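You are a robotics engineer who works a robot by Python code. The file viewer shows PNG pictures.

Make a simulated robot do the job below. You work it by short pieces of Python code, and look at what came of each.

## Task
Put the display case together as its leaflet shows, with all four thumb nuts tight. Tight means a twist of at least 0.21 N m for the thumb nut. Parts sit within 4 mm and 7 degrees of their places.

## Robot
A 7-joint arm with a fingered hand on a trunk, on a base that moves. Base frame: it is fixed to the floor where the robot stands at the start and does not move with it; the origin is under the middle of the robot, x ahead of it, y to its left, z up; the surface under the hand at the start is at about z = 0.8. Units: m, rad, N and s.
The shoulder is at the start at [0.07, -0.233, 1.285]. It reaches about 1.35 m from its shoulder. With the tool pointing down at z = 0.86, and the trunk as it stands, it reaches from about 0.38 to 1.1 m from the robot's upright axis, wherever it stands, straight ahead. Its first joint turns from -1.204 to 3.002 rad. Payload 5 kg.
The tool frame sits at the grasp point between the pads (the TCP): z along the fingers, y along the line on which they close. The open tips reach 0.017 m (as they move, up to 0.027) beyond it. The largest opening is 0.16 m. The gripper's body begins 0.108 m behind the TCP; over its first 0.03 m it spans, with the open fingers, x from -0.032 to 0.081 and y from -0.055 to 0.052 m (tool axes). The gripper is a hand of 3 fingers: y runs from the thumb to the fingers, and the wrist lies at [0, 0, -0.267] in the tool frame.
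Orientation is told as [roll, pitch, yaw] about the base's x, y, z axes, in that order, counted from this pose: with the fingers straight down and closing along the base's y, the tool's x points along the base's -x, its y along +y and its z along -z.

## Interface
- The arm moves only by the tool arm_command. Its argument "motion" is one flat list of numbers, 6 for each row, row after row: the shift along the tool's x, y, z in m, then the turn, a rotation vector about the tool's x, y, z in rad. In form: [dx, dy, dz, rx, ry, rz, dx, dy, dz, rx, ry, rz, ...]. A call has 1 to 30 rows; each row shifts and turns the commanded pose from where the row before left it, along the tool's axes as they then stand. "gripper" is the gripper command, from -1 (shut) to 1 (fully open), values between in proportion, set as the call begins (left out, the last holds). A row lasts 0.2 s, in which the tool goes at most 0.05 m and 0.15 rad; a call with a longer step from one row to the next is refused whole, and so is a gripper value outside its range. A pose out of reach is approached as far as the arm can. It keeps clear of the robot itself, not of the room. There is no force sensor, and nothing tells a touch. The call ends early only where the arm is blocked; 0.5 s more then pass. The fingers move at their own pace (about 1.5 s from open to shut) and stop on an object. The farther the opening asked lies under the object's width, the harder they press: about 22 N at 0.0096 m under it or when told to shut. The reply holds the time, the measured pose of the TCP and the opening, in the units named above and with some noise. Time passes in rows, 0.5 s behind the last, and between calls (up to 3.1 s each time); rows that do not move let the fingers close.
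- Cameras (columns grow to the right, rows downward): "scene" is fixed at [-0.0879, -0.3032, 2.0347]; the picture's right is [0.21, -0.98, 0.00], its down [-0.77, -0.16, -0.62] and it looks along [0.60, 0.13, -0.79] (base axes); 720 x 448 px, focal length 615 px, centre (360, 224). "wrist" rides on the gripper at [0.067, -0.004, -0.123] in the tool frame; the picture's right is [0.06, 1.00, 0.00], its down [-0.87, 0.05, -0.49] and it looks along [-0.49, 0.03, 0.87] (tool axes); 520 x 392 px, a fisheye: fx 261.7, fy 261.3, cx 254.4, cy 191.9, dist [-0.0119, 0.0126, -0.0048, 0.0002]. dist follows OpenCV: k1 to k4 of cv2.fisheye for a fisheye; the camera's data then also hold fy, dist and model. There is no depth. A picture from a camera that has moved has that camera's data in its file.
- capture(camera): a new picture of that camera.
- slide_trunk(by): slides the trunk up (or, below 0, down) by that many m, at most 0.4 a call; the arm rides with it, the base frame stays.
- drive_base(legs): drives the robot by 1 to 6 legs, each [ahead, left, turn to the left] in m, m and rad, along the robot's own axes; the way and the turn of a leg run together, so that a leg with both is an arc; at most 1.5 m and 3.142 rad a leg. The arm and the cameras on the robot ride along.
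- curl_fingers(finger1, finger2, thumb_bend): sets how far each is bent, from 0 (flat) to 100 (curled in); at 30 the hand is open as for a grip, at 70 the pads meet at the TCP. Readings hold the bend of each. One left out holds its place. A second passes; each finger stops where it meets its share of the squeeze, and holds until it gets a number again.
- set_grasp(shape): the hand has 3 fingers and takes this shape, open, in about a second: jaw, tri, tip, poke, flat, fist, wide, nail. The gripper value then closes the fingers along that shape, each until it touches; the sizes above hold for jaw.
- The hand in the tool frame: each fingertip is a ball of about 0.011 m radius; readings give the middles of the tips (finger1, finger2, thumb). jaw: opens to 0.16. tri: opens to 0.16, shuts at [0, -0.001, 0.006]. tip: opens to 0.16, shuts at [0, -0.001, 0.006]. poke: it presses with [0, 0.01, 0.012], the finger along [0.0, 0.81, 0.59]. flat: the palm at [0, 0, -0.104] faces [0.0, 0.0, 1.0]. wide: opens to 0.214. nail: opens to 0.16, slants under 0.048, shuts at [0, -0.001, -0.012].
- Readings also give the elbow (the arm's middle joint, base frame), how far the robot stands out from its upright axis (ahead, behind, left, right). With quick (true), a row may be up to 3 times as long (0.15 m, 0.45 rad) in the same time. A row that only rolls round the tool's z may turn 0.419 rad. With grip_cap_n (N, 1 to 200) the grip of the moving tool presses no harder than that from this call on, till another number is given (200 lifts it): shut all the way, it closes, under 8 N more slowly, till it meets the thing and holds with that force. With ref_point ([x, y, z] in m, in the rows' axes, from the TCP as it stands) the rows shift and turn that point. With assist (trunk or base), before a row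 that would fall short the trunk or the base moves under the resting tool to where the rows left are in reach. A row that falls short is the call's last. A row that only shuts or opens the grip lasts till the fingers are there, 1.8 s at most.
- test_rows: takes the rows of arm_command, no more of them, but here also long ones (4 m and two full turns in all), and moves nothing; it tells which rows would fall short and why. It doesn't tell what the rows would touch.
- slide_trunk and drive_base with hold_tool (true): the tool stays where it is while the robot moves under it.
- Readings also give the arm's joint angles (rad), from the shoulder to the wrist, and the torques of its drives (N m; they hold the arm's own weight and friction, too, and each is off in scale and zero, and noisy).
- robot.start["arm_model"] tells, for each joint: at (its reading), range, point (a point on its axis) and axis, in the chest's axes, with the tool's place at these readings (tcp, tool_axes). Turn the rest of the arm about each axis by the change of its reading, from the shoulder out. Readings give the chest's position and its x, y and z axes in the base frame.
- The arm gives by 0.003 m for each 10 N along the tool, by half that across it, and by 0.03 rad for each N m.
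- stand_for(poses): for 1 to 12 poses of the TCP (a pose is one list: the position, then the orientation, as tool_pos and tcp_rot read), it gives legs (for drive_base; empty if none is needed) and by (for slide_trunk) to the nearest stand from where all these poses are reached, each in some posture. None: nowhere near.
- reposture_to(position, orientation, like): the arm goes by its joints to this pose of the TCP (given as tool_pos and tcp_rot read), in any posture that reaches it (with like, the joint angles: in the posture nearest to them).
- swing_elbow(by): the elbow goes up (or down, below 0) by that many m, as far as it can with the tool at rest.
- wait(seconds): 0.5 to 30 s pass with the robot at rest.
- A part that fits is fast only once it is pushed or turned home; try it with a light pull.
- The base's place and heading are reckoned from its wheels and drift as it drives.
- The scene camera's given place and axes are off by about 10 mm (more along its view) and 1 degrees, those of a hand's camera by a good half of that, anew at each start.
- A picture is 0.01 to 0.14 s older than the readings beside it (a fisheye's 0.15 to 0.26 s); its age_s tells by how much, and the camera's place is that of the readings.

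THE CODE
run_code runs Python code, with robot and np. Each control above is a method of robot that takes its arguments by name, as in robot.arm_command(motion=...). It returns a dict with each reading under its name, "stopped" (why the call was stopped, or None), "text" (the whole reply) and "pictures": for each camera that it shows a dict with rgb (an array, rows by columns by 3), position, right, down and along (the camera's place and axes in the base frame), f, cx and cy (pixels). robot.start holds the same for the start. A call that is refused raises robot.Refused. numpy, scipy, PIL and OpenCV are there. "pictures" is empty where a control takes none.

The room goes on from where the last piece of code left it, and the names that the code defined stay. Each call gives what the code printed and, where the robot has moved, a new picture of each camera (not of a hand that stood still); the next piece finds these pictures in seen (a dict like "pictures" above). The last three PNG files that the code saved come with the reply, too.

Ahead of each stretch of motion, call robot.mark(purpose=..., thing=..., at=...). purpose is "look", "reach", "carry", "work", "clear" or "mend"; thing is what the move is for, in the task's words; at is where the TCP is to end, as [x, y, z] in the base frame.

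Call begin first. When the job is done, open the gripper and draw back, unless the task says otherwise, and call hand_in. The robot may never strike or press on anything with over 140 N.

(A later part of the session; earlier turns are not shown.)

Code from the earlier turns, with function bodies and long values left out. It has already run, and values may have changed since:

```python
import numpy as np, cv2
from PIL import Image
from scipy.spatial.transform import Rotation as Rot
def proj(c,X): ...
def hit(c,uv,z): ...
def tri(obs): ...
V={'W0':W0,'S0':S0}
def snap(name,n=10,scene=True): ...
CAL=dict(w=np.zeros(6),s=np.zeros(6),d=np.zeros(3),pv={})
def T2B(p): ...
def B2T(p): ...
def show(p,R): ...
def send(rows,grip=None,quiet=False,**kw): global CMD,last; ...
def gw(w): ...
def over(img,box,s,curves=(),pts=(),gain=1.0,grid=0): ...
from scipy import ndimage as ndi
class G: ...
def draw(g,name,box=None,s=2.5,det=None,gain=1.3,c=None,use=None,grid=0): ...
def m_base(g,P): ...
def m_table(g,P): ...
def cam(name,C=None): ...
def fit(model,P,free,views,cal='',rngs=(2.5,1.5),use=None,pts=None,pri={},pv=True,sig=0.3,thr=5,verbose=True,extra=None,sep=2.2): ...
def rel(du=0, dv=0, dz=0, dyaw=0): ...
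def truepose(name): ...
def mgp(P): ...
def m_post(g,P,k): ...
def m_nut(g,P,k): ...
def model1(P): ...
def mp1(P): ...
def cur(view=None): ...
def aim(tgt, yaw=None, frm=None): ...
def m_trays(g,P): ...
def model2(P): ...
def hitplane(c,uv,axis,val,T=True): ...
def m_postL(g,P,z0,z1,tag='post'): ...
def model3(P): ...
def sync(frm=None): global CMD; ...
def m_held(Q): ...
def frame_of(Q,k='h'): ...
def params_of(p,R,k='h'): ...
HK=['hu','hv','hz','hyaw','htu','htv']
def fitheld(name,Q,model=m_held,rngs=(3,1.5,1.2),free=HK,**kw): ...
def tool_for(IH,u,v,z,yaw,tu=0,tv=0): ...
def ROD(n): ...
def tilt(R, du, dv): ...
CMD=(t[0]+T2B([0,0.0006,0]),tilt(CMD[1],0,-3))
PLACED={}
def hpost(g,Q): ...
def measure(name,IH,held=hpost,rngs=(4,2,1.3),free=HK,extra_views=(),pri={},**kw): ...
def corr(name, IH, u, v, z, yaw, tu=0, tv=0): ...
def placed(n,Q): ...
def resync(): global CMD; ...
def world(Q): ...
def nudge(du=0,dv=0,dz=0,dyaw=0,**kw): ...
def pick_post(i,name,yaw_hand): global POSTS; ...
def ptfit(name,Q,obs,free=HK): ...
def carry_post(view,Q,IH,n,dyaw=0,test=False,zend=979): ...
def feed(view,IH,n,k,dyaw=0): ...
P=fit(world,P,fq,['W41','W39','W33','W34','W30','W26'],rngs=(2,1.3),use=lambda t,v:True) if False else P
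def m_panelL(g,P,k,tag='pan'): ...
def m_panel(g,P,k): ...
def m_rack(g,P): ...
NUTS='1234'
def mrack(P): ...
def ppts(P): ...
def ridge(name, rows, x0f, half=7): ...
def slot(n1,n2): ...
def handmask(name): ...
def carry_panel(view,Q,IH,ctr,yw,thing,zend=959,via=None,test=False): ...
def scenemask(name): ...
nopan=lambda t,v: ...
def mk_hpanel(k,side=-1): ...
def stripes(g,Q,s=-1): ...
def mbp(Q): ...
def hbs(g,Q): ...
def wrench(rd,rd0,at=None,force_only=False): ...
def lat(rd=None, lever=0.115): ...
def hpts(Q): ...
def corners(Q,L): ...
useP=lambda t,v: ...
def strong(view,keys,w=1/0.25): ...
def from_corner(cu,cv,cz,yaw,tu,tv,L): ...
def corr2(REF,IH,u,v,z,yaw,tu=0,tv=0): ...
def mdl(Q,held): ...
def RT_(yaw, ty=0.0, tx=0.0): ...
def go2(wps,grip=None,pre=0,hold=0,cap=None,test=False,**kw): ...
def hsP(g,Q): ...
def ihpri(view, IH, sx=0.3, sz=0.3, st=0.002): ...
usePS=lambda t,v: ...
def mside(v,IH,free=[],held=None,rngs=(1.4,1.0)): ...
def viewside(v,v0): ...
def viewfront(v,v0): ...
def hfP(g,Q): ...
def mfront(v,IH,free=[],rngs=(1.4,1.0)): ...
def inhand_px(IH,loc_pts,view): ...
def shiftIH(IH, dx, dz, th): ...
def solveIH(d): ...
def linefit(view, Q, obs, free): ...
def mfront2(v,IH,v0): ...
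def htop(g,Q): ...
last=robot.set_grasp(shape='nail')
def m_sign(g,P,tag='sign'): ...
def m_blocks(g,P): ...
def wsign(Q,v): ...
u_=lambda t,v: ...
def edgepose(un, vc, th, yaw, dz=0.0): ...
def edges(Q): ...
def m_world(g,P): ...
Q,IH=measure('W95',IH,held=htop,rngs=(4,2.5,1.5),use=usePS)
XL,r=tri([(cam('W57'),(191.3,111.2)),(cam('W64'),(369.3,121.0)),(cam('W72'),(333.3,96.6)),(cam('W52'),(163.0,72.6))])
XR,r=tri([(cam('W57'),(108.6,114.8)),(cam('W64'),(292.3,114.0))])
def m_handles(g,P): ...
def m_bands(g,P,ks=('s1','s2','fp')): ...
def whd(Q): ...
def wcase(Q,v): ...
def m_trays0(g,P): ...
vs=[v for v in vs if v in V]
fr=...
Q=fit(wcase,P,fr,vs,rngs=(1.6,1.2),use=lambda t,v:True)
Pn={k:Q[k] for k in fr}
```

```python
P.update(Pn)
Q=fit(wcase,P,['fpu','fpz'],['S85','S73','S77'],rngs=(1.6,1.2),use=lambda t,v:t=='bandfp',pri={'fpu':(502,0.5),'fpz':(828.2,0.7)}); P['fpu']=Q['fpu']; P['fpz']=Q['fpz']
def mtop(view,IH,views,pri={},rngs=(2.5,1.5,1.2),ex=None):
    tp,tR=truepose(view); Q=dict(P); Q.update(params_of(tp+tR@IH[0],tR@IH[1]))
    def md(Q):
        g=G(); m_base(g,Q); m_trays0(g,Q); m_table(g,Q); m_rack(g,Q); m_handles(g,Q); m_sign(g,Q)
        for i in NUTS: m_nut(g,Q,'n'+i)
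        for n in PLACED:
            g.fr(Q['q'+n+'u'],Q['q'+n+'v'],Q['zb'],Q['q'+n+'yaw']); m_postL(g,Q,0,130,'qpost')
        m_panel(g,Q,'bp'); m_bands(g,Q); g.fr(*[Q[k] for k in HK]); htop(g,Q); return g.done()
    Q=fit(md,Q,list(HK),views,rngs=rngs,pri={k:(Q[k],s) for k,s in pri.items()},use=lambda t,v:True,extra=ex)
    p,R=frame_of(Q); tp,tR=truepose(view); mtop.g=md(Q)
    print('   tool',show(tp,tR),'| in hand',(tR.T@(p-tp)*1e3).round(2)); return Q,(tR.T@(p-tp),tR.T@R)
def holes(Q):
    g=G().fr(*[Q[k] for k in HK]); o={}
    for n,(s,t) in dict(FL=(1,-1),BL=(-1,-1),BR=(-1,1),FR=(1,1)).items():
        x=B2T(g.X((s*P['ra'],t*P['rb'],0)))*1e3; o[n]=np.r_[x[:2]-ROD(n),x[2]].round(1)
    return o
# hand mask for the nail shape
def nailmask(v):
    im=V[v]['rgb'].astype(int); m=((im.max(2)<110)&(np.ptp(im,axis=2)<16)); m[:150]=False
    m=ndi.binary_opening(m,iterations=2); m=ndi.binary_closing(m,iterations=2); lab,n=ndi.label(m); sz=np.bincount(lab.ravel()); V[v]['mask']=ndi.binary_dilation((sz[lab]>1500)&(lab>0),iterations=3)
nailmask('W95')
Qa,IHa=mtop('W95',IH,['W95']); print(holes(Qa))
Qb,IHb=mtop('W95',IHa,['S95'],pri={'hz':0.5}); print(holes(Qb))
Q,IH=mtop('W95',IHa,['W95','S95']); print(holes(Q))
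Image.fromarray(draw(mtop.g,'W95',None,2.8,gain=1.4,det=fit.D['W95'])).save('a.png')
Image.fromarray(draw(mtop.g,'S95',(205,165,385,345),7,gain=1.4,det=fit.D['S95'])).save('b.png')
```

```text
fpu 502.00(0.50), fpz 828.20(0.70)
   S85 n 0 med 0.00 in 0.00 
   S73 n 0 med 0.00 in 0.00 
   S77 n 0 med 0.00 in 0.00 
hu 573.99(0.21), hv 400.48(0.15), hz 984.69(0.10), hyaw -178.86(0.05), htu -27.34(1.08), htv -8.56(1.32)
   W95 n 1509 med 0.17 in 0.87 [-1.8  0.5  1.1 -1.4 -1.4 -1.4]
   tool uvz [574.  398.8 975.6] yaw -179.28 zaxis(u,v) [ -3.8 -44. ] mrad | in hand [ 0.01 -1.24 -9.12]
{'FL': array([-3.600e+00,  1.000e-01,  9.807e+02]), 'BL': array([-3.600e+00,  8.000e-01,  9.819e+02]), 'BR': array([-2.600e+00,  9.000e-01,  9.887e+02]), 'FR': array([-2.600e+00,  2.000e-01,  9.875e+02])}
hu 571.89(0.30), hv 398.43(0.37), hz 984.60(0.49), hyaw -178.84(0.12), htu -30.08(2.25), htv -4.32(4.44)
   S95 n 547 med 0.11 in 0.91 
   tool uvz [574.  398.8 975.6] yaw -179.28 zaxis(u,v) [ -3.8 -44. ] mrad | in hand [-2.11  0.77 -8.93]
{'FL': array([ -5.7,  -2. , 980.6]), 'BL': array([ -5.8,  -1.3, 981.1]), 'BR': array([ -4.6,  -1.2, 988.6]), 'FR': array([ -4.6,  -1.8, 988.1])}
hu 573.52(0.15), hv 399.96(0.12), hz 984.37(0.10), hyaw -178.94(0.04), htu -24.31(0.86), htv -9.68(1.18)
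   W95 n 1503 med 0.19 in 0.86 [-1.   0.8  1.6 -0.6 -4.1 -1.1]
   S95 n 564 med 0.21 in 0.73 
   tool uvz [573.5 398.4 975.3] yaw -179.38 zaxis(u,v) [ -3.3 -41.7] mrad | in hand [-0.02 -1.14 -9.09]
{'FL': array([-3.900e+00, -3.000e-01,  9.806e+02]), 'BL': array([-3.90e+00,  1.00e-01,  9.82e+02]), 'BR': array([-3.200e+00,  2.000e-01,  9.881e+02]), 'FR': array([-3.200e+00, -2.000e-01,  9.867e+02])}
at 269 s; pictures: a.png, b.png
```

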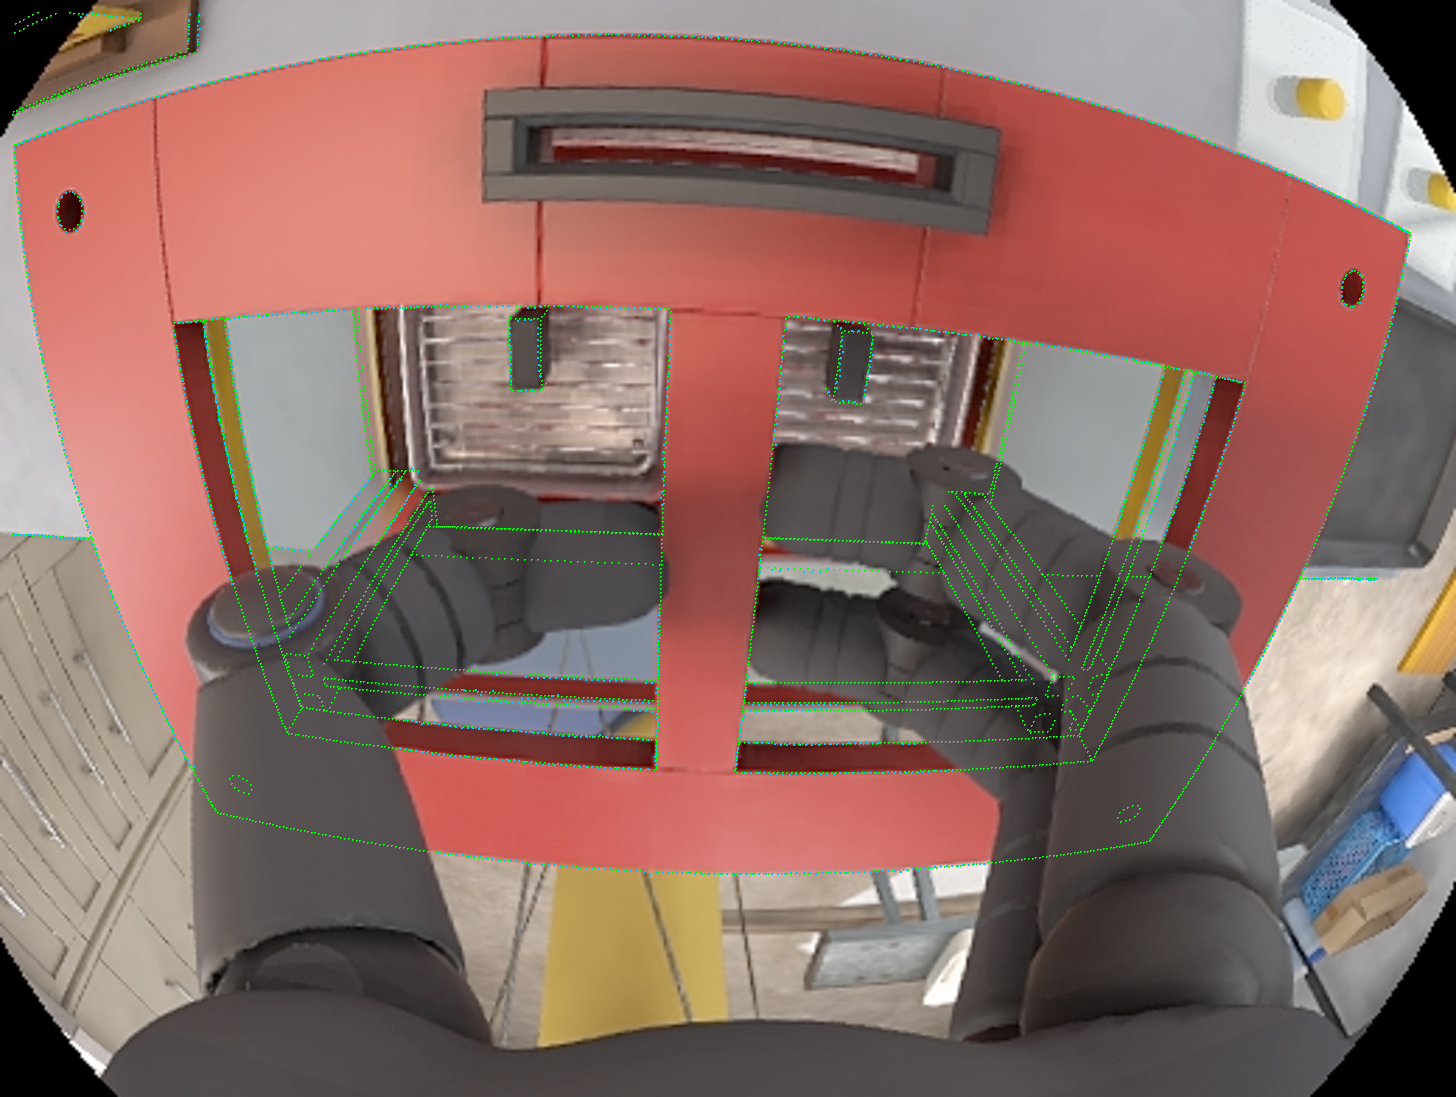

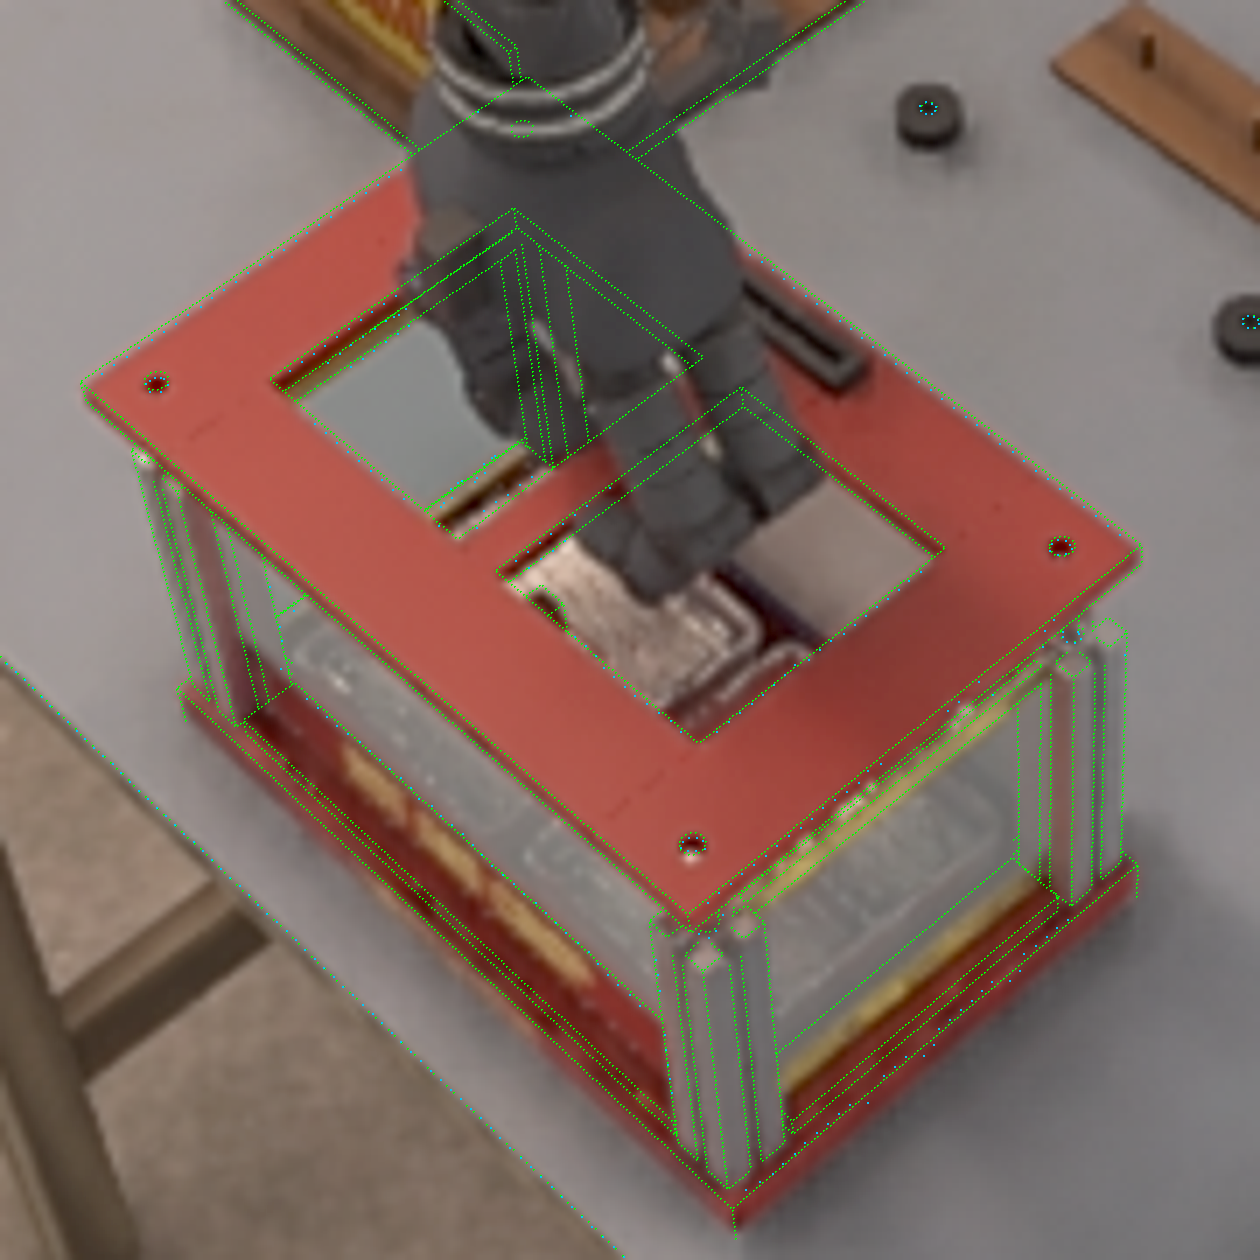

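```python
vs=['W55','W56','W57','W58']
fit(wcase,P,[],vs,rngs=(1.6,1.2),use=lambda t,v:not t.startswith('band'))
for v,uv in(('W58',(276.0,54.0)),('W57',(253.6,54.3)),('W56',(251.0,55.6)),('W71',(255.9,11.5)),('W70',(255.6,13.5)),('W69',(252.4,14.9)),('W65',(277.7,55.8)),('W64',(252.2,54.6)),('W63',(250.8,54.9)),('W62',(251.4,52.7))):
    x=B2T(hit(cam(v),np.array(uv),0.9722))*1e3; n='FL' if x[1]>400 else 'FR'; print(v,n,x.round(2),(x[:2]-ROD(n)).round(2))
# scene: tops of the posts alone
def ptop(Q):
    g=G()
    for n in PLACED:
        g.fr(Q['q'+n+'u']+Q['du'],Q['q'+n+'v']+Q['dv'],Q['zb'],Q['q'+n+'yaw']); m_postL(g,Q,0,130,'qpost')
    return g.done()
ims=[]
for n in ('FL','BL','FR','BR'):
    c=cam('S85'); uv=proj(c,T2B(np.r_[ROD(n),962]*1e-3)); box=(int(uv[0])-12,int(uv[1])-12,int(uv[0])+12,int(uv[1])+14)
    g=G().fr(P['q'+n+'u'],P['q'+n+'v'],950.7,P['q'+n+'yaw']); pts=[proj(c,g.X((s*7.8,t*7.8,0))) for s in(-1,1) for t in(-1,1)]+[proj(c,T2B(np.r_[ROD(n),972.2]*1e-3))]
    ims.append(over(V['S85']['rgb'],box,16,pts=pts,gain=1.0))
Image.fromarray(np.hstack(ims)).save('a.png'); print(CAL['s'],CAL.get('d'))
```

```text
W55 n 987 med 0.27 in 0.79 [-0.2  1.1  1.1  1.  -1.5  0.5]
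   W56 n 996 med 0.27 in 0.79 [-0.6  0.8 -0.9  0.4 -1.1  0.4]
   W57 n 1004 med 0.29 in 0.79 [ 0.2 -0.3 -0.1  1.  -1.1  2.5]
   W58 n 1268 med 0.25 in 0.73 [-0.1 -0.3  0.7  1.1 -0.4  1.6]
W58 FL [500.03 524.54 972.2 ] [-0.13  0.78]
W57 FL [500.27 524.6  972.2 ] [0.11 0.85]
W56 FL [500.45 524.49 972.2 ] [0.29 0.74]
W71 FL [500.41 524.57 972.2 ] [0.24 0.82]
W70 FL [500.3  524.75 972.2 ] [0.14 1.  ]
W69 FL [500.66 524.64 972.2 ] [0.49 0.89]
W65 FR [504.21 274.59 972.2 ] [0.13 0.72]
W64 FR [504.27 274.34 972.2 ] [0.19 0.47]
W63 FR [504.19 274.37 972.2 ] [0.11 0.49]
W62 FR [504.39 274.78 972.2 ] [0.3  0.91]
[-0.00694516 -0.00816468  0.01238603  0.0182243   0.00422296 -0.00923877] [0.00136431 0.0095687  0.00764335]
at 269 s; pictures: a.png
```

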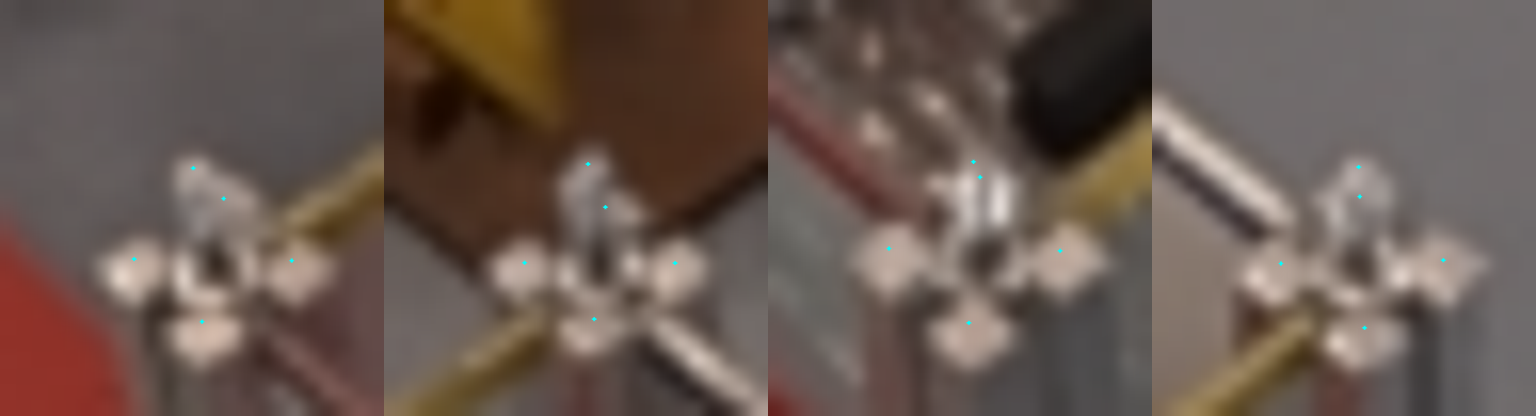

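```python
ims=[]
for v,n in(('W58','BL'),('W65','BR'),('W52','BR'),('W72','BL'),('W71','BL'),('W64','BL'),('W57','BR'),('W85','BL')):
    c=cam(v); uv=proj(c,T2B(np.r_[ROD(n),966]*1e-3)); box=(int(uv[0])-15,int(uv[1])-15,int(uv[0])+15,int(uv[1])+15)
    g=G().fr(*ROD(n),0,0); a=np.linspace(0,6.3,30); cv=[proj(c,g.X(np.c_[2.6*np.cos(a),2.6*np.sin(a),a*0+972.2])),(proj(c,g.X([(0,0,950.7),(0,0,972.2)])),2)]
    ims.append(over(V[v]['rgb'],box,12,curves=cv,gain=1.0))
Image.fromarray(np.vstack([np.hstack(ims[:4]),np.hstack(ims[4:])])).save('a.png')
vs=['W55','W56','W57','W58','W61','W62','W63','W64','W65','W68','W69','W70','W71','W72','W73','W77','W85','S85']
keep=dict(CAL['pv'])
Q=fit(wcase,P,['bu','bv','byaw'],vs,rngs=(1.4,),use=lambda t,v:not t.startswith(('band','qpost','hdl','pan')),verbose=False); print({k:round(Q[k],2) for k in('bu','bv','byaw')},fit.sd); CAL['pv']=keep
```

```text
{'bu': np.float64(577.01), 'bv': np.float64(400.13), 'byaw': np.float64(0.85)} {'bu': np.float64(0.046459271730447886), 'bv': np.float64(0.04815210220032874), 'byaw': np.float64(0.02087439625761908)}
at 269 s; pictures: a.png
```

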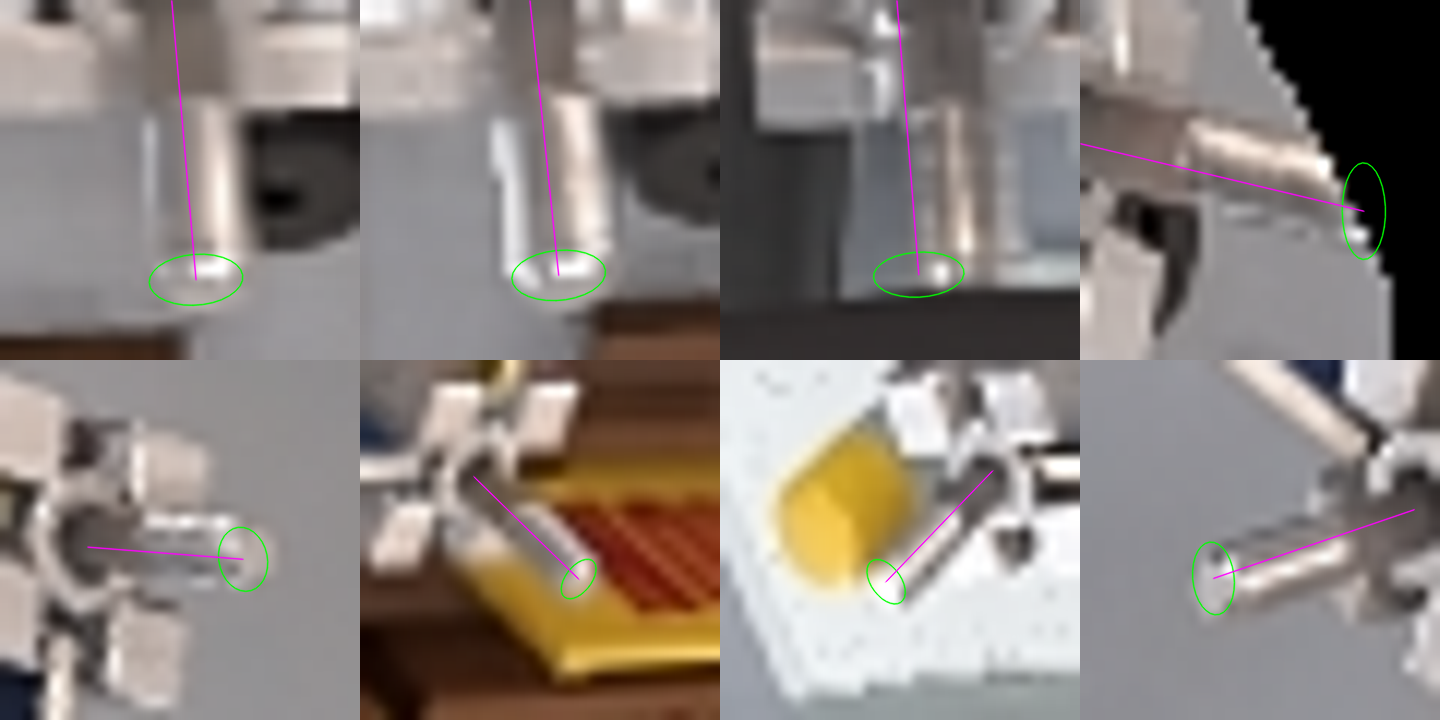

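```python
Qa,IH=mtop('W95',IHa,['W95'],rngs=(1.5,))
REF=(CMD,truepose('W95')); IH95=IH
TT=(577.2,400.4,180.82)
wps=[corr2(REF,IH,TT[0]+0.1,TT[1],981,TT[2]),corr2(REF,IH,TT[0]+0.1,TT[1],975.5,TT[2])]
go2(wps,v=0.004,w=0.015,acc=0.003,blend=0.002,hold=3)
snap('96'); scenemask('S96'); nailmask('W96')
def top2(n,IH):
    Qa,IHa=mtop('W'+n,IH,['W'+n]); print({k:v.tolist() for k,v in holes(Qa).items()})
    Qb,IHb=mtop('W'+n,IHa,['S'+n],pri={'hz':0.3}); print('scene corrected',round(Qb['hu']+1.3,2),round(Qb['hv']+1.8,2),round(Qb['hyaw'],2))
    return Qa,IHa
Q,IH=top2('96',IH); print(Rot.from_matrix(IH[1]@IH95[1].T).as_rotvec()*1e3)
```

```text
hu 573.94(0.21), hv 400.46(0.15), hz 984.69(0.11), hyaw -178.86(0.05), htu -27.21(1.07), htv -8.44(1.30)
   W95 n 1535 med 0.17 in 0.85 [-1.7  0.5  1.1 -1.4 -1.5 -1.4]
   tool uvz [573.9 398.8 975.6] yaw -179.29 zaxis(u,v) [ -3.9 -43.9] mrad | in hand [ 0.01 -1.24 -9.12]
t 271.6 cmd  uvz [578.5 398.8 967.1] yaw -179.28 zaxis(u,v) [-13.5 -17.3] mrad
   meas uvz [578.1 400.1 966.8] yaw -179.19 zaxis(u,v) [ -4.9 -18.6] mrad w 0.0117 bend [73.0, 73.0, 57.0]
   q [0.019, 2.332, -0.78, 2.145, -0.613, 0.311, -1.817] tau [10.68, 60.66, 9.56, -8.15, -0.01, -0.02, -0.05]
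hu 577.25(0.19), hv 401.21(0.17), hz 975.17(0.14), hyaw -178.56(0.05), htu 2.93(1.14), htv -14.61(1.38)
   W96 n 1429 med 0.19 in 0.86 [-1.9 -0.6  1.3 -0.6  1.1 -3. ]
   tool uvz [577.2 399.9 966.1] yaw -179.20 zaxis(u,v) [ -6.6 -19.5] mrad | in hand [ 0.03 -1.17 -9.06]
{'FL': [-1.0, 0.5, 974.4], 'BL': [-1.1, 1.9, 976.6], 'BR': [1.3, 2.0, 975.9], 'FR': [1.4, 0.5, 973.7]}
hu 574.71(0.25), hv 399.66(0.26), hz 975.13(0.30), hyaw -178.66(0.13), htu -2.16(2.56), htv -8.13(4.82)
   S96 n 547 med 0.12 in 0.90 
   tool uvz [577.2 399.9 966.1] yaw -179.20 zaxis(u,v) [ -6.6 -19.5] mrad | in hand [-2.53  0.34 -8.98]
scene corrected 576.01 401.46 -178.66
[ 5.52284312  9.05406332 -3.83482357]
at 272 s; pictures: scene, wrist
```

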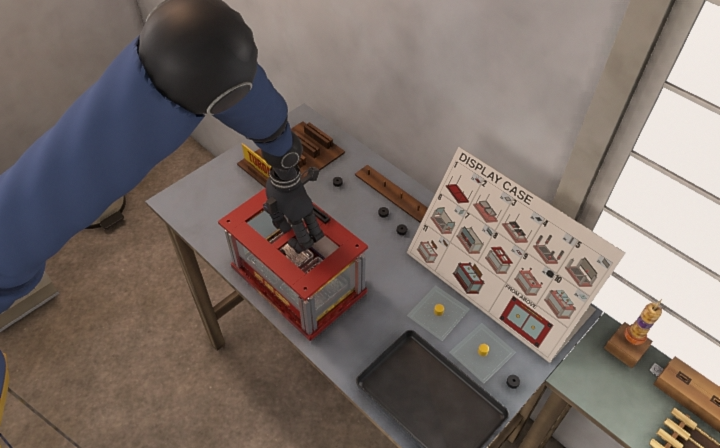

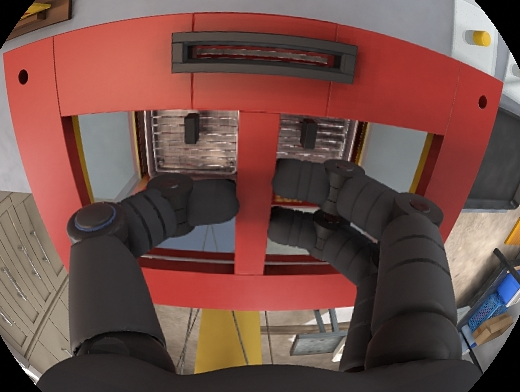

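```python
REF=(CMD,truepose('W96')); IH96=IH
t=corr2(REF,IH,TT[0]+0.4,TT[1]-0.1,974.8,TT[2]-0.02,2.0,-4.0); print(show(T2B(t[0]),t[1]))
go2([t],v=0.002,w=0.008,hold=3)
snap('97'); scenemask('S97'); nailmask('W97')
Q,IH=top2('97',IH); print(Rot.from_matrix(IH[1]@IH96[1].T).as_rotvec()*1e3)
```

```text
uvz [578.7 397.9 966.7] yaw -179.93 zaxis(u,v) [-24.3 -17.9] mrad
t 273.1 cmd  uvz [578.7 397.9 966.7] yaw -179.93 zaxis(u,v) [-24.3 -17.9] mrad
   meas uvz [579.4 399.1 966.8] yaw 179.89 zaxis(u,v) [-19.1 -13.5] mrad w 0.0117 bend [73.0, 73.0, 57.0]
   q [0.017, 2.328, -0.787, 2.136, -0.606, 0.326, -1.808] tau [10.56, 61.71, 9.77, -7.63, -0.1, -0.02, 0.03]
hu 578.13(0.19), hv 399.50(0.16), hz 975.00(0.14), hyaw -179.55(0.05), htu 9.58(1.10), htv -1.68(1.36)
   W97 n 1504 med 0.20 in 0.85 [-1.7 -0.6  0.7 -0.1  0.1 -1. ]
   tool uvz [577.9 398.2 966. ] yaw 179.79 zaxis(u,v) [-20.7 -12.9] mrad | in hand [ 0.04 -1.21 -9.04]
{'FL': [2.0, 0.1, 976.1], 'BL': [2.0, -1.1, 976.3], 'BR': [0.1, -1.1, 973.9], 'FR': [0.0, 0.1, 973.7]}
hu 575.63(0.24), hv 398.08(0.27), hz 974.97(0.30), hyaw -179.56(0.12), htu 5.79(2.61), htv 2.36(4.65)
   S97 n 557 med 0.13 in 0.91 
   tool uvz [577.9 398.2 966. ] yaw 179.79 zaxis(u,v) [-20.7 -12.9] mrad | in hand [-2.46  0.21 -8.94]
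scene corrected 576.93 399.88 -179.56
[ 0.38154347  0.82399351 -0.42476263]
at 273 s; pictures: scene, wrist
```

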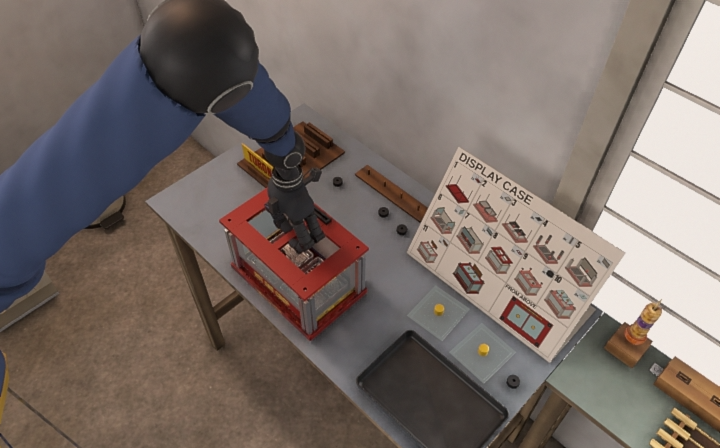

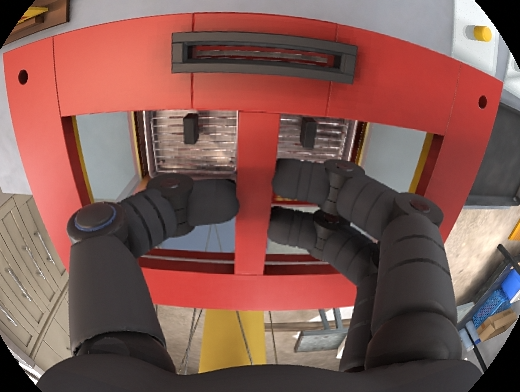

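```python
go2([rel(-0.3,0.6,-0.3,0.27)],v=0.002,w=0.008,hold=3)
snap('98'); scenemask('S98'); nailmask('W98')
Q,IH=top2('98',IH)
```

```text
t 274.4 cmd  uvz [578.4 398.5 966.4] yaw -179.66 zaxis(u,v) [-24.2 -18. ] mrad
   meas uvz [577.2 398.6 965.4] yaw -179.54 zaxis(u,v) [-19.  -14.7] mrad w 0.0117 bend [73.0, 73.0, 57.0]
   q [0.014, 2.328, -0.784, 2.136, -0.606, 0.325, -1.813] tau [10.9, 60.96, 10.14, -7.63, -0.13, 0.03, 0.02]
hu 577.46(0.19), hv 400.62(0.16), hz 974.16(0.14), hyaw -179.05(0.05), htu 8.03(1.10), htv -1.23(1.36)
   W98 n 1479 med 0.20 in 0.86 [-0.8 -0.6  0.8 -0.5  1.8 -2. ]
   tool uvz [577.2 399.3 965.1] yaw -179.70 zaxis(u,v) [-21. -15.] mrad | in hand [ 0.05 -1.16 -9.04]
{'FL': [0.3, 0.6, 975.1], 'BL': [0.3, 0.7, 975.3], 'BR': [0.5, 0.7, 973.3], 'FR': [0.5, 0.6, 973.1]}
hu 575.04(0.24), hv 398.91(0.27), hz 974.13(0.30), hyaw -179.13(0.13), htu 2.98(2.68), htv 7.33(4.76)
   S98 n 556 med 0.11 in 0.90 
   tool uvz [577.2 399.3 965.1] yaw -179.70 zaxis(u,v) [-21. -15.] mrad | in hand [-2.39  0.52 -8.93]
scene corrected 576.34 400.71 -179.13
at 274 s; pictures: scene, wrist
```

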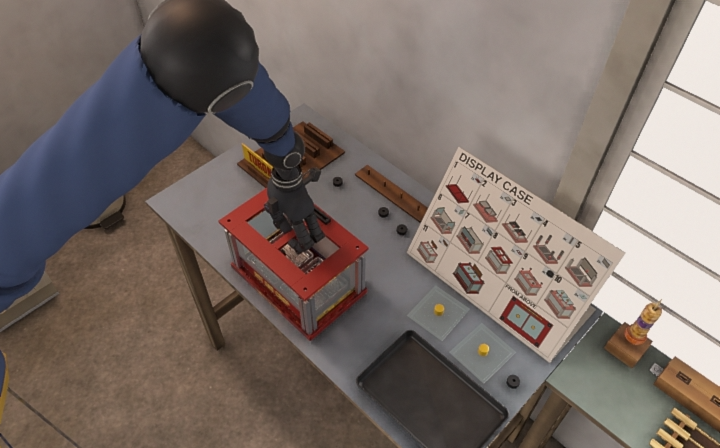

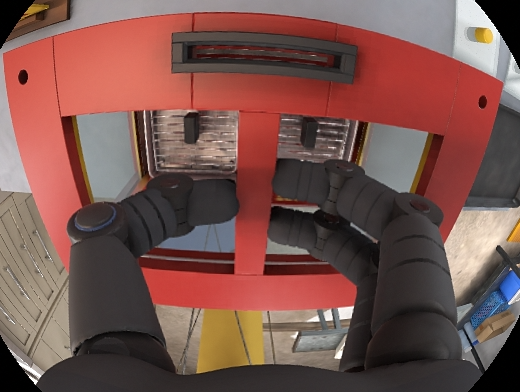

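```python
rd0=last; IH98=IH
go2([rel(0,-0.1,-6.5)],v=0.002,hold=3)
snap('99'); scenemask('S99'); nailmask('W99'); print(wrench(last,rd0))
Q,IH=top2('99',IH); print(Rot.from_matrix(IH[1]@IH98[1].T).as_rotvec()*1e3)
Image.fromarray(over(V['S99']['rgb'],(205,165,385,345),6,gain=1.4)).save('b.png')
```

```text
t 275.9 cmd  uvz [578.4 398.4 959.9] yaw -179.66 zaxis(u,v) [-24.2 -18. ] mrad
   meas uvz [579.2 399.  959. ] yaw -179.54 zaxis(u,v) [-19.  -14.7] mrad w 0.0117 bend [73.0, 73.0, 57.0]
   q [0.007, 2.318, -0.784, 2.135, -0.604, 0.314, -1.813] tau [11.08, 62.19, 9.72, -8.79, -0.08, 0.0, 0.12]
([array([-1.18,  2.04, -1.4 ]), array([-0.78, -0.22,  0.11])], array([ 0.4, -0.3,  0. , -0. , -0.1, -0. , -0. ]))
hu 577.38(0.20), hv 400.81(0.17), hz 967.22(0.22), hyaw -179.27(0.05), htu 12.00(1.17), htv 1.06(1.38)
   W99 n 1296 med 0.20 in 0.84 [-1.6 -0.3  1.1 -0.6 -0.7 -0.7]
   tool uvz [577.1 399.5 958.2] yaw -179.79 zaxis(u,v) [-20.9 -13.2] mrad | in hand [ 0.05 -1.22 -9.03]
{'FL': [0.7, 1.0, 968.8], 'BL': [0.7, 0.6, 968.7], 'BR': [-0.1, 0.6, 965.7], 'FR': [-0.1, 1.1, 965.8]}
hu 575.49(0.25), hv 399.71(0.27), hz 967.19(0.30), hyaw -179.29(0.14), htu 7.68(2.68), htv 8.14(4.69)
   S99 n 528 med 0.12 in 0.92 
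   tool uvz [577.1 399.5 958.2] yaw -179.79 zaxis(u,v) [-20.9 -13.2] mrad | in hand [-1.85 -0.13 -8.94]
scene corrected 576.79 401.51 -179.29
[ 2.32893883 -2.4239857   2.31076458]
at 276 s; pictures: scene, wrist, b.png
```

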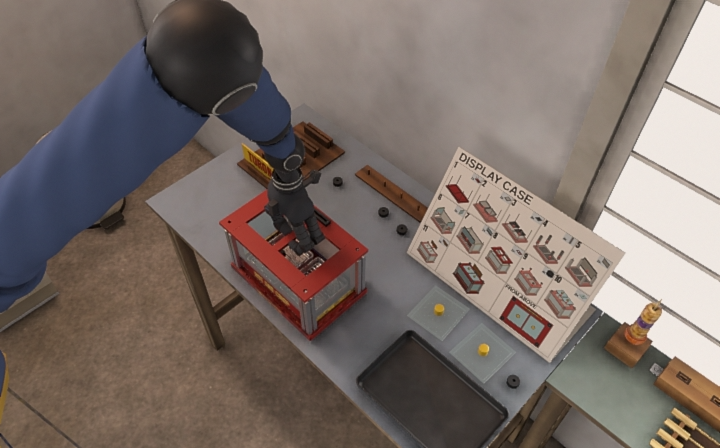

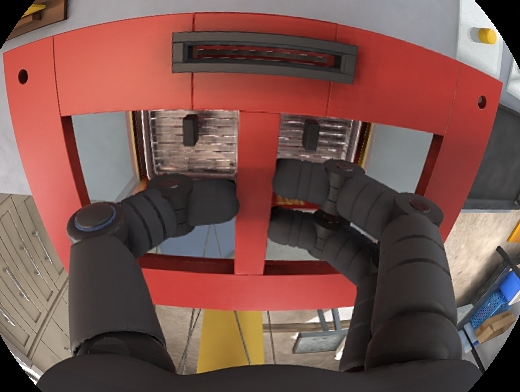

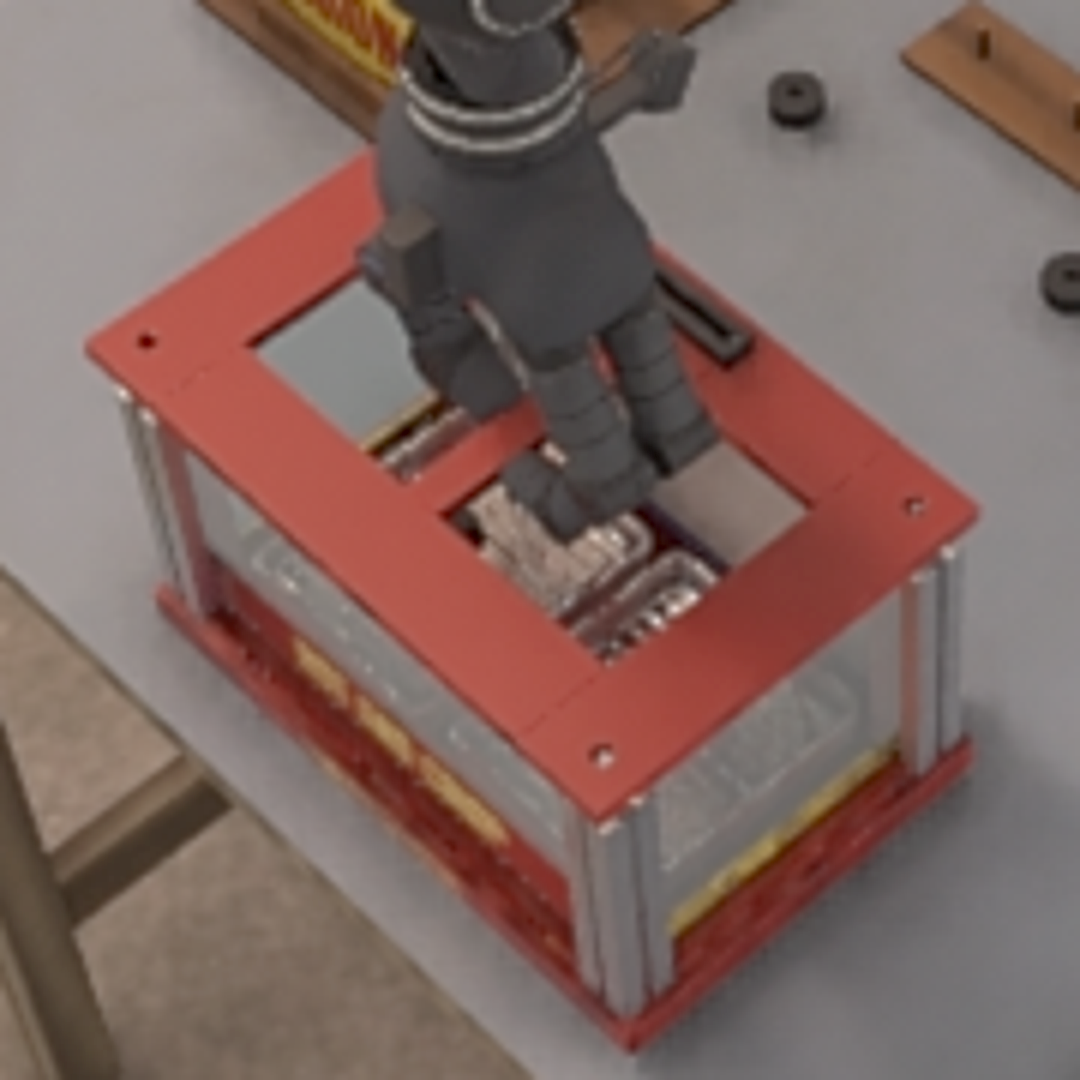

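```python
REF=(CMD,truepose('W99')); IH99=IH
t=corr2(REF,IH,577.3,400.5,950.2,180.75,2,0)
go2([t],v=0.004,acc=0.003,hold=3)
snap('100'); scenemask('S100'); nailmask('W100'); print(wrench(last,rd0))
Q,IH=top2('100',IH); print(Rot.from_matrix(IH[1]@IH99[1].T).as_rotvec()*1e3)
Image.fromarray(over(V['S100']['rgb'],(205,165,385,345),6,gain=1.4)).save('b.png')
```

```text
t 277.6 cmd  uvz [578.3 398.  942.9] yaw -179.65 zaxis(u,v) [-23.1 -28. ] mrad
   meas uvz [578.1 397.9 944.2] yaw -179.65 zaxis(u,v) [-23.9 -28.6] mrad w 0.0118 bend [73.0, 73.0, 57.0]
   q [-0.019, 2.293, -0.773, 2.129, -0.611, 0.291, -1.812] tau [10.85, 61.73, 10.0, -6.92, -0.11, -0.01, 0.09]
([array([ 2.29,  0.61, -1.  ]), array([-0.3 ,  0.69,  0.06])], array([ 0.3, -0.3,  0. , -0. , -0.1, -0. , -0. ]))
hu 576.92(0.18), hv 400.16(0.17), hz 951.51(0.19), hyaw -179.08(0.05), htu -1.35(1.14), htv 3.12(1.37)
   W100 n 1237 med 0.17 in 0.88 [-0.3  1.2 -0.3 -1.8  0.9  0.9]
   tool uvz [576.6 398.8 942.4] yaw -179.76 zaxis(u,v) [-25.8 -28.2] mrad | in hand [ 0.06 -1.15 -9.1 ]
{'FL': [-0.2, 0.1, 951.6], 'BL': [-0.2, 0.2, 951.1], 'BR': [-0.1, 0.2, 951.4], 'FR': [-0.1, 0.1, 951.9]}
hu 575.30(0.26), hv 398.40(0.27), hz 951.49(0.30), hyaw -178.68(0.14), htu -7.12(2.90), htv 13.89(5.30)
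   S100 n 530 med 0.12 in 0.89 
   tool uvz [576.6 398.8 942.4] yaw -179.76 zaxis(u,v) [-25.8 -28.2] mrad | in hand [-1.58  0.6  -8.99]
scene corrected 576.6 400.2 -178.68
[ 1.50177083  2.89696412 -2.44001955]
at 278 s; pictures: scene, wrist, b.png
```

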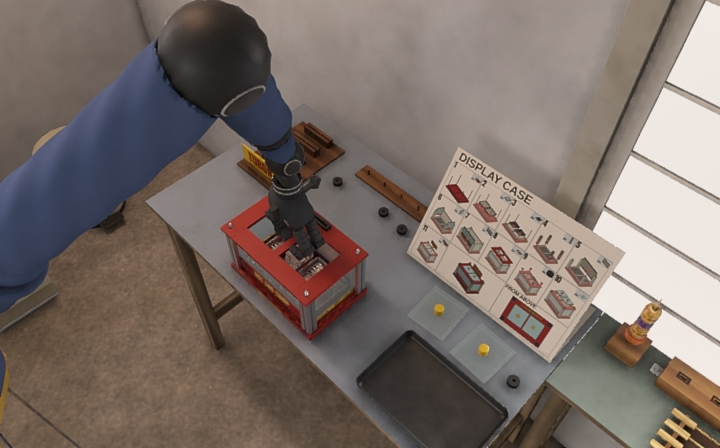

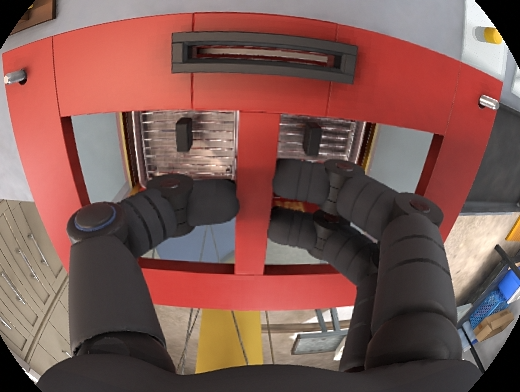

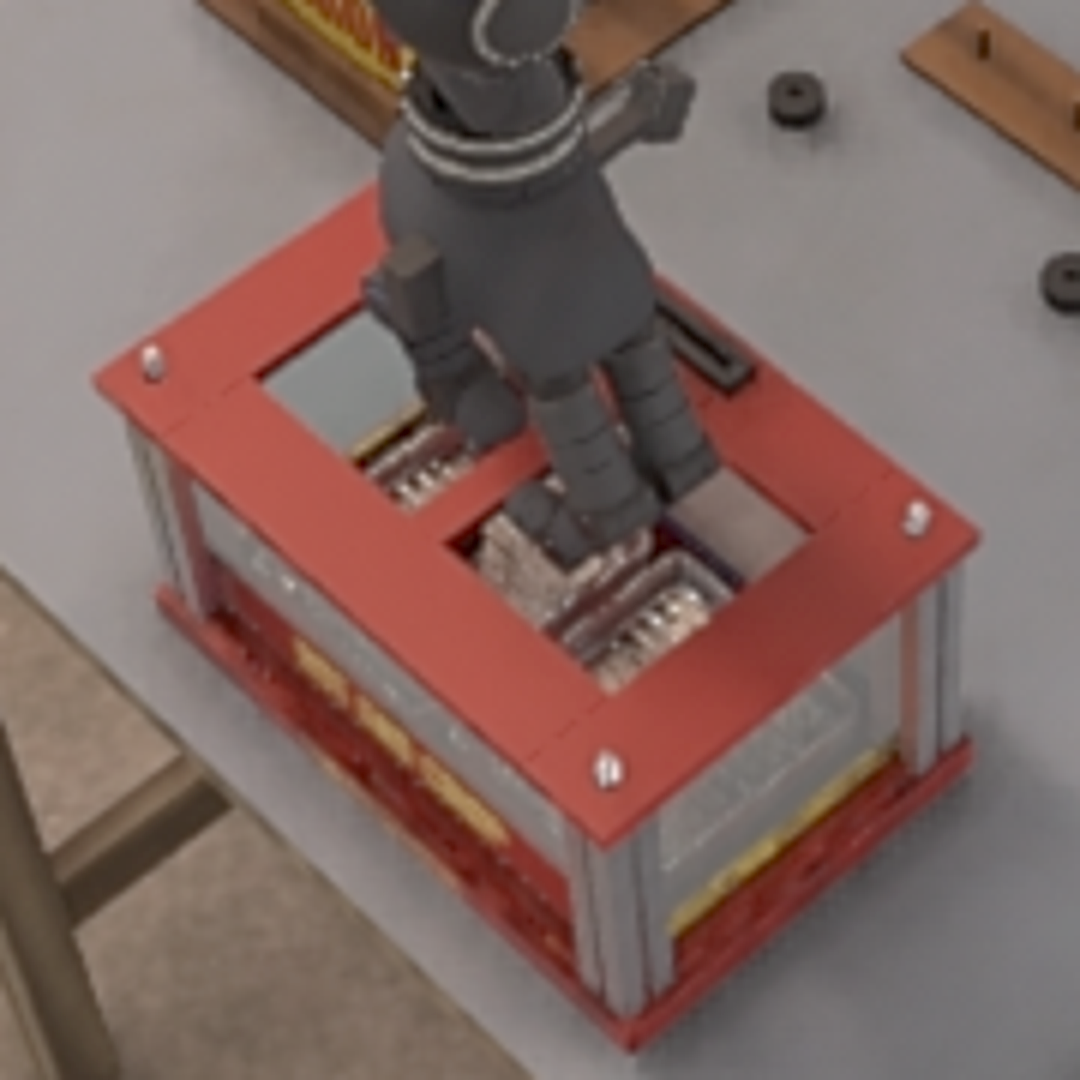

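```python
print(last["joints allow a turn about the tool's z of"])
go2([rel(0,0,-1.0)],v=0.002)
P.update(tu=577.0,tv=400.2,tyaw=180.9,tz0=950.7,tz=960.2); TOP=True
w0=rel(0,0,42)
Rn1=RT_(200,0.02)
wps=[w0,((0.70,0.47,1.005),RT_(190,0.02)),((0.857,0.565,0.93),Rn1),((0.857,0.565,0.832),Rn1)]
kw=dict(v=[0.02,0.04,0.04,0.025],blend=[0.015,0.06,0.04])
go2(wps,test=True,**kw)
robot.mark(purpose='clear',thing='top frame',at=list(T2B(w0[0])))
send([np.zeros(6)]*2,gw(0.038),quiet=True); print(last['fingertips'])
robot.mark(purpose='reach',thing='thumb nut',at=list(T2B((0.8584,0.5638,0.799))))
go2(wps,hold=2,**kw); print(last['fingertips'],last["joints allow a turn about the tool's z of"])
snap('101'); scenemask('S101'); nailmask('W101')
Q=fit(world,P,['n1u','n1v'],['W101'],rngs=(3,1.5),use=usePS)
print(show(*truepose('W101')))
Image.fromarray(draw(world(Q),'W101',None,2.5,gain=1.4)).save('a.png')
Image.fromarray(draw(world(Q),'W101',(195,110,335,250),8,gain=2.0)).save('b.png')
```

```text
[4.887, -1.222]
t 278.0 cmd  uvz [578.3 398.  941.9] yaw -179.65 zaxis(u,v) [-23.1 -28. ] mrad
   meas uvz [578.1 397.9 943.9] yaw -179.65 zaxis(u,v) [-23.9 -28.6] mrad w 0.0119 bend [73.0, 73.0, 57.0]
   q [-0.019, 2.293, -0.773, 2.129, -0.611, 0.29, -1.812] tau [10.02, 60.12, 9.13, -6.79, -0.01, 0.2, 0.03]
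16 every row is in reach
fingertips at the last pose, as now bent (base frame): [[1.038, -0.021, 0.846], [1.009, -0.014, 0.845], [1.032, 0.017, 0.846]]
[[0.0147, 0.0287, -0.0114], [-0.0144, 0.0303, -0.012], [0.0004, -0.0326, -0.0132]]
t 283.2 cmd  uvz [857. 565. 832.] yaw -160.00 zaxis(u,v) [  7.5 -18. ] mrad
   meas uvz [858.8 563.5 833.2] yaw -160.00 zaxis(u,v) [  6.9 -19.3] mrad w 0.0362 bend [65.0, 65.0, 50.0]
   q [-0.881, 2.264, -0.159, 1.377, -0.473, 0.578, -2.089] tau [32.62, 41.17, 5.73, -12.03, 0.16, -0.17, 0.13]
[[0.0147, 0.0287, -0.0114], [-0.0144, 0.0303, -0.012], [0.0004, -0.0326, -0.0132]] [5.411, -1.396]
n1u 858.38(15.00), n1v 563.76(15.00)
   W101 n 267 med 0.20 in 0.77 [-0.9  0.1  0.4  0.7  0.6 -1. ]
uvz [856.  563.2 832. ] yaw -160.09 zaxis(u,v) [  5.8 -17.3] mrad
at 283 s; pictures: scene, wrist, a.png, b.png
```

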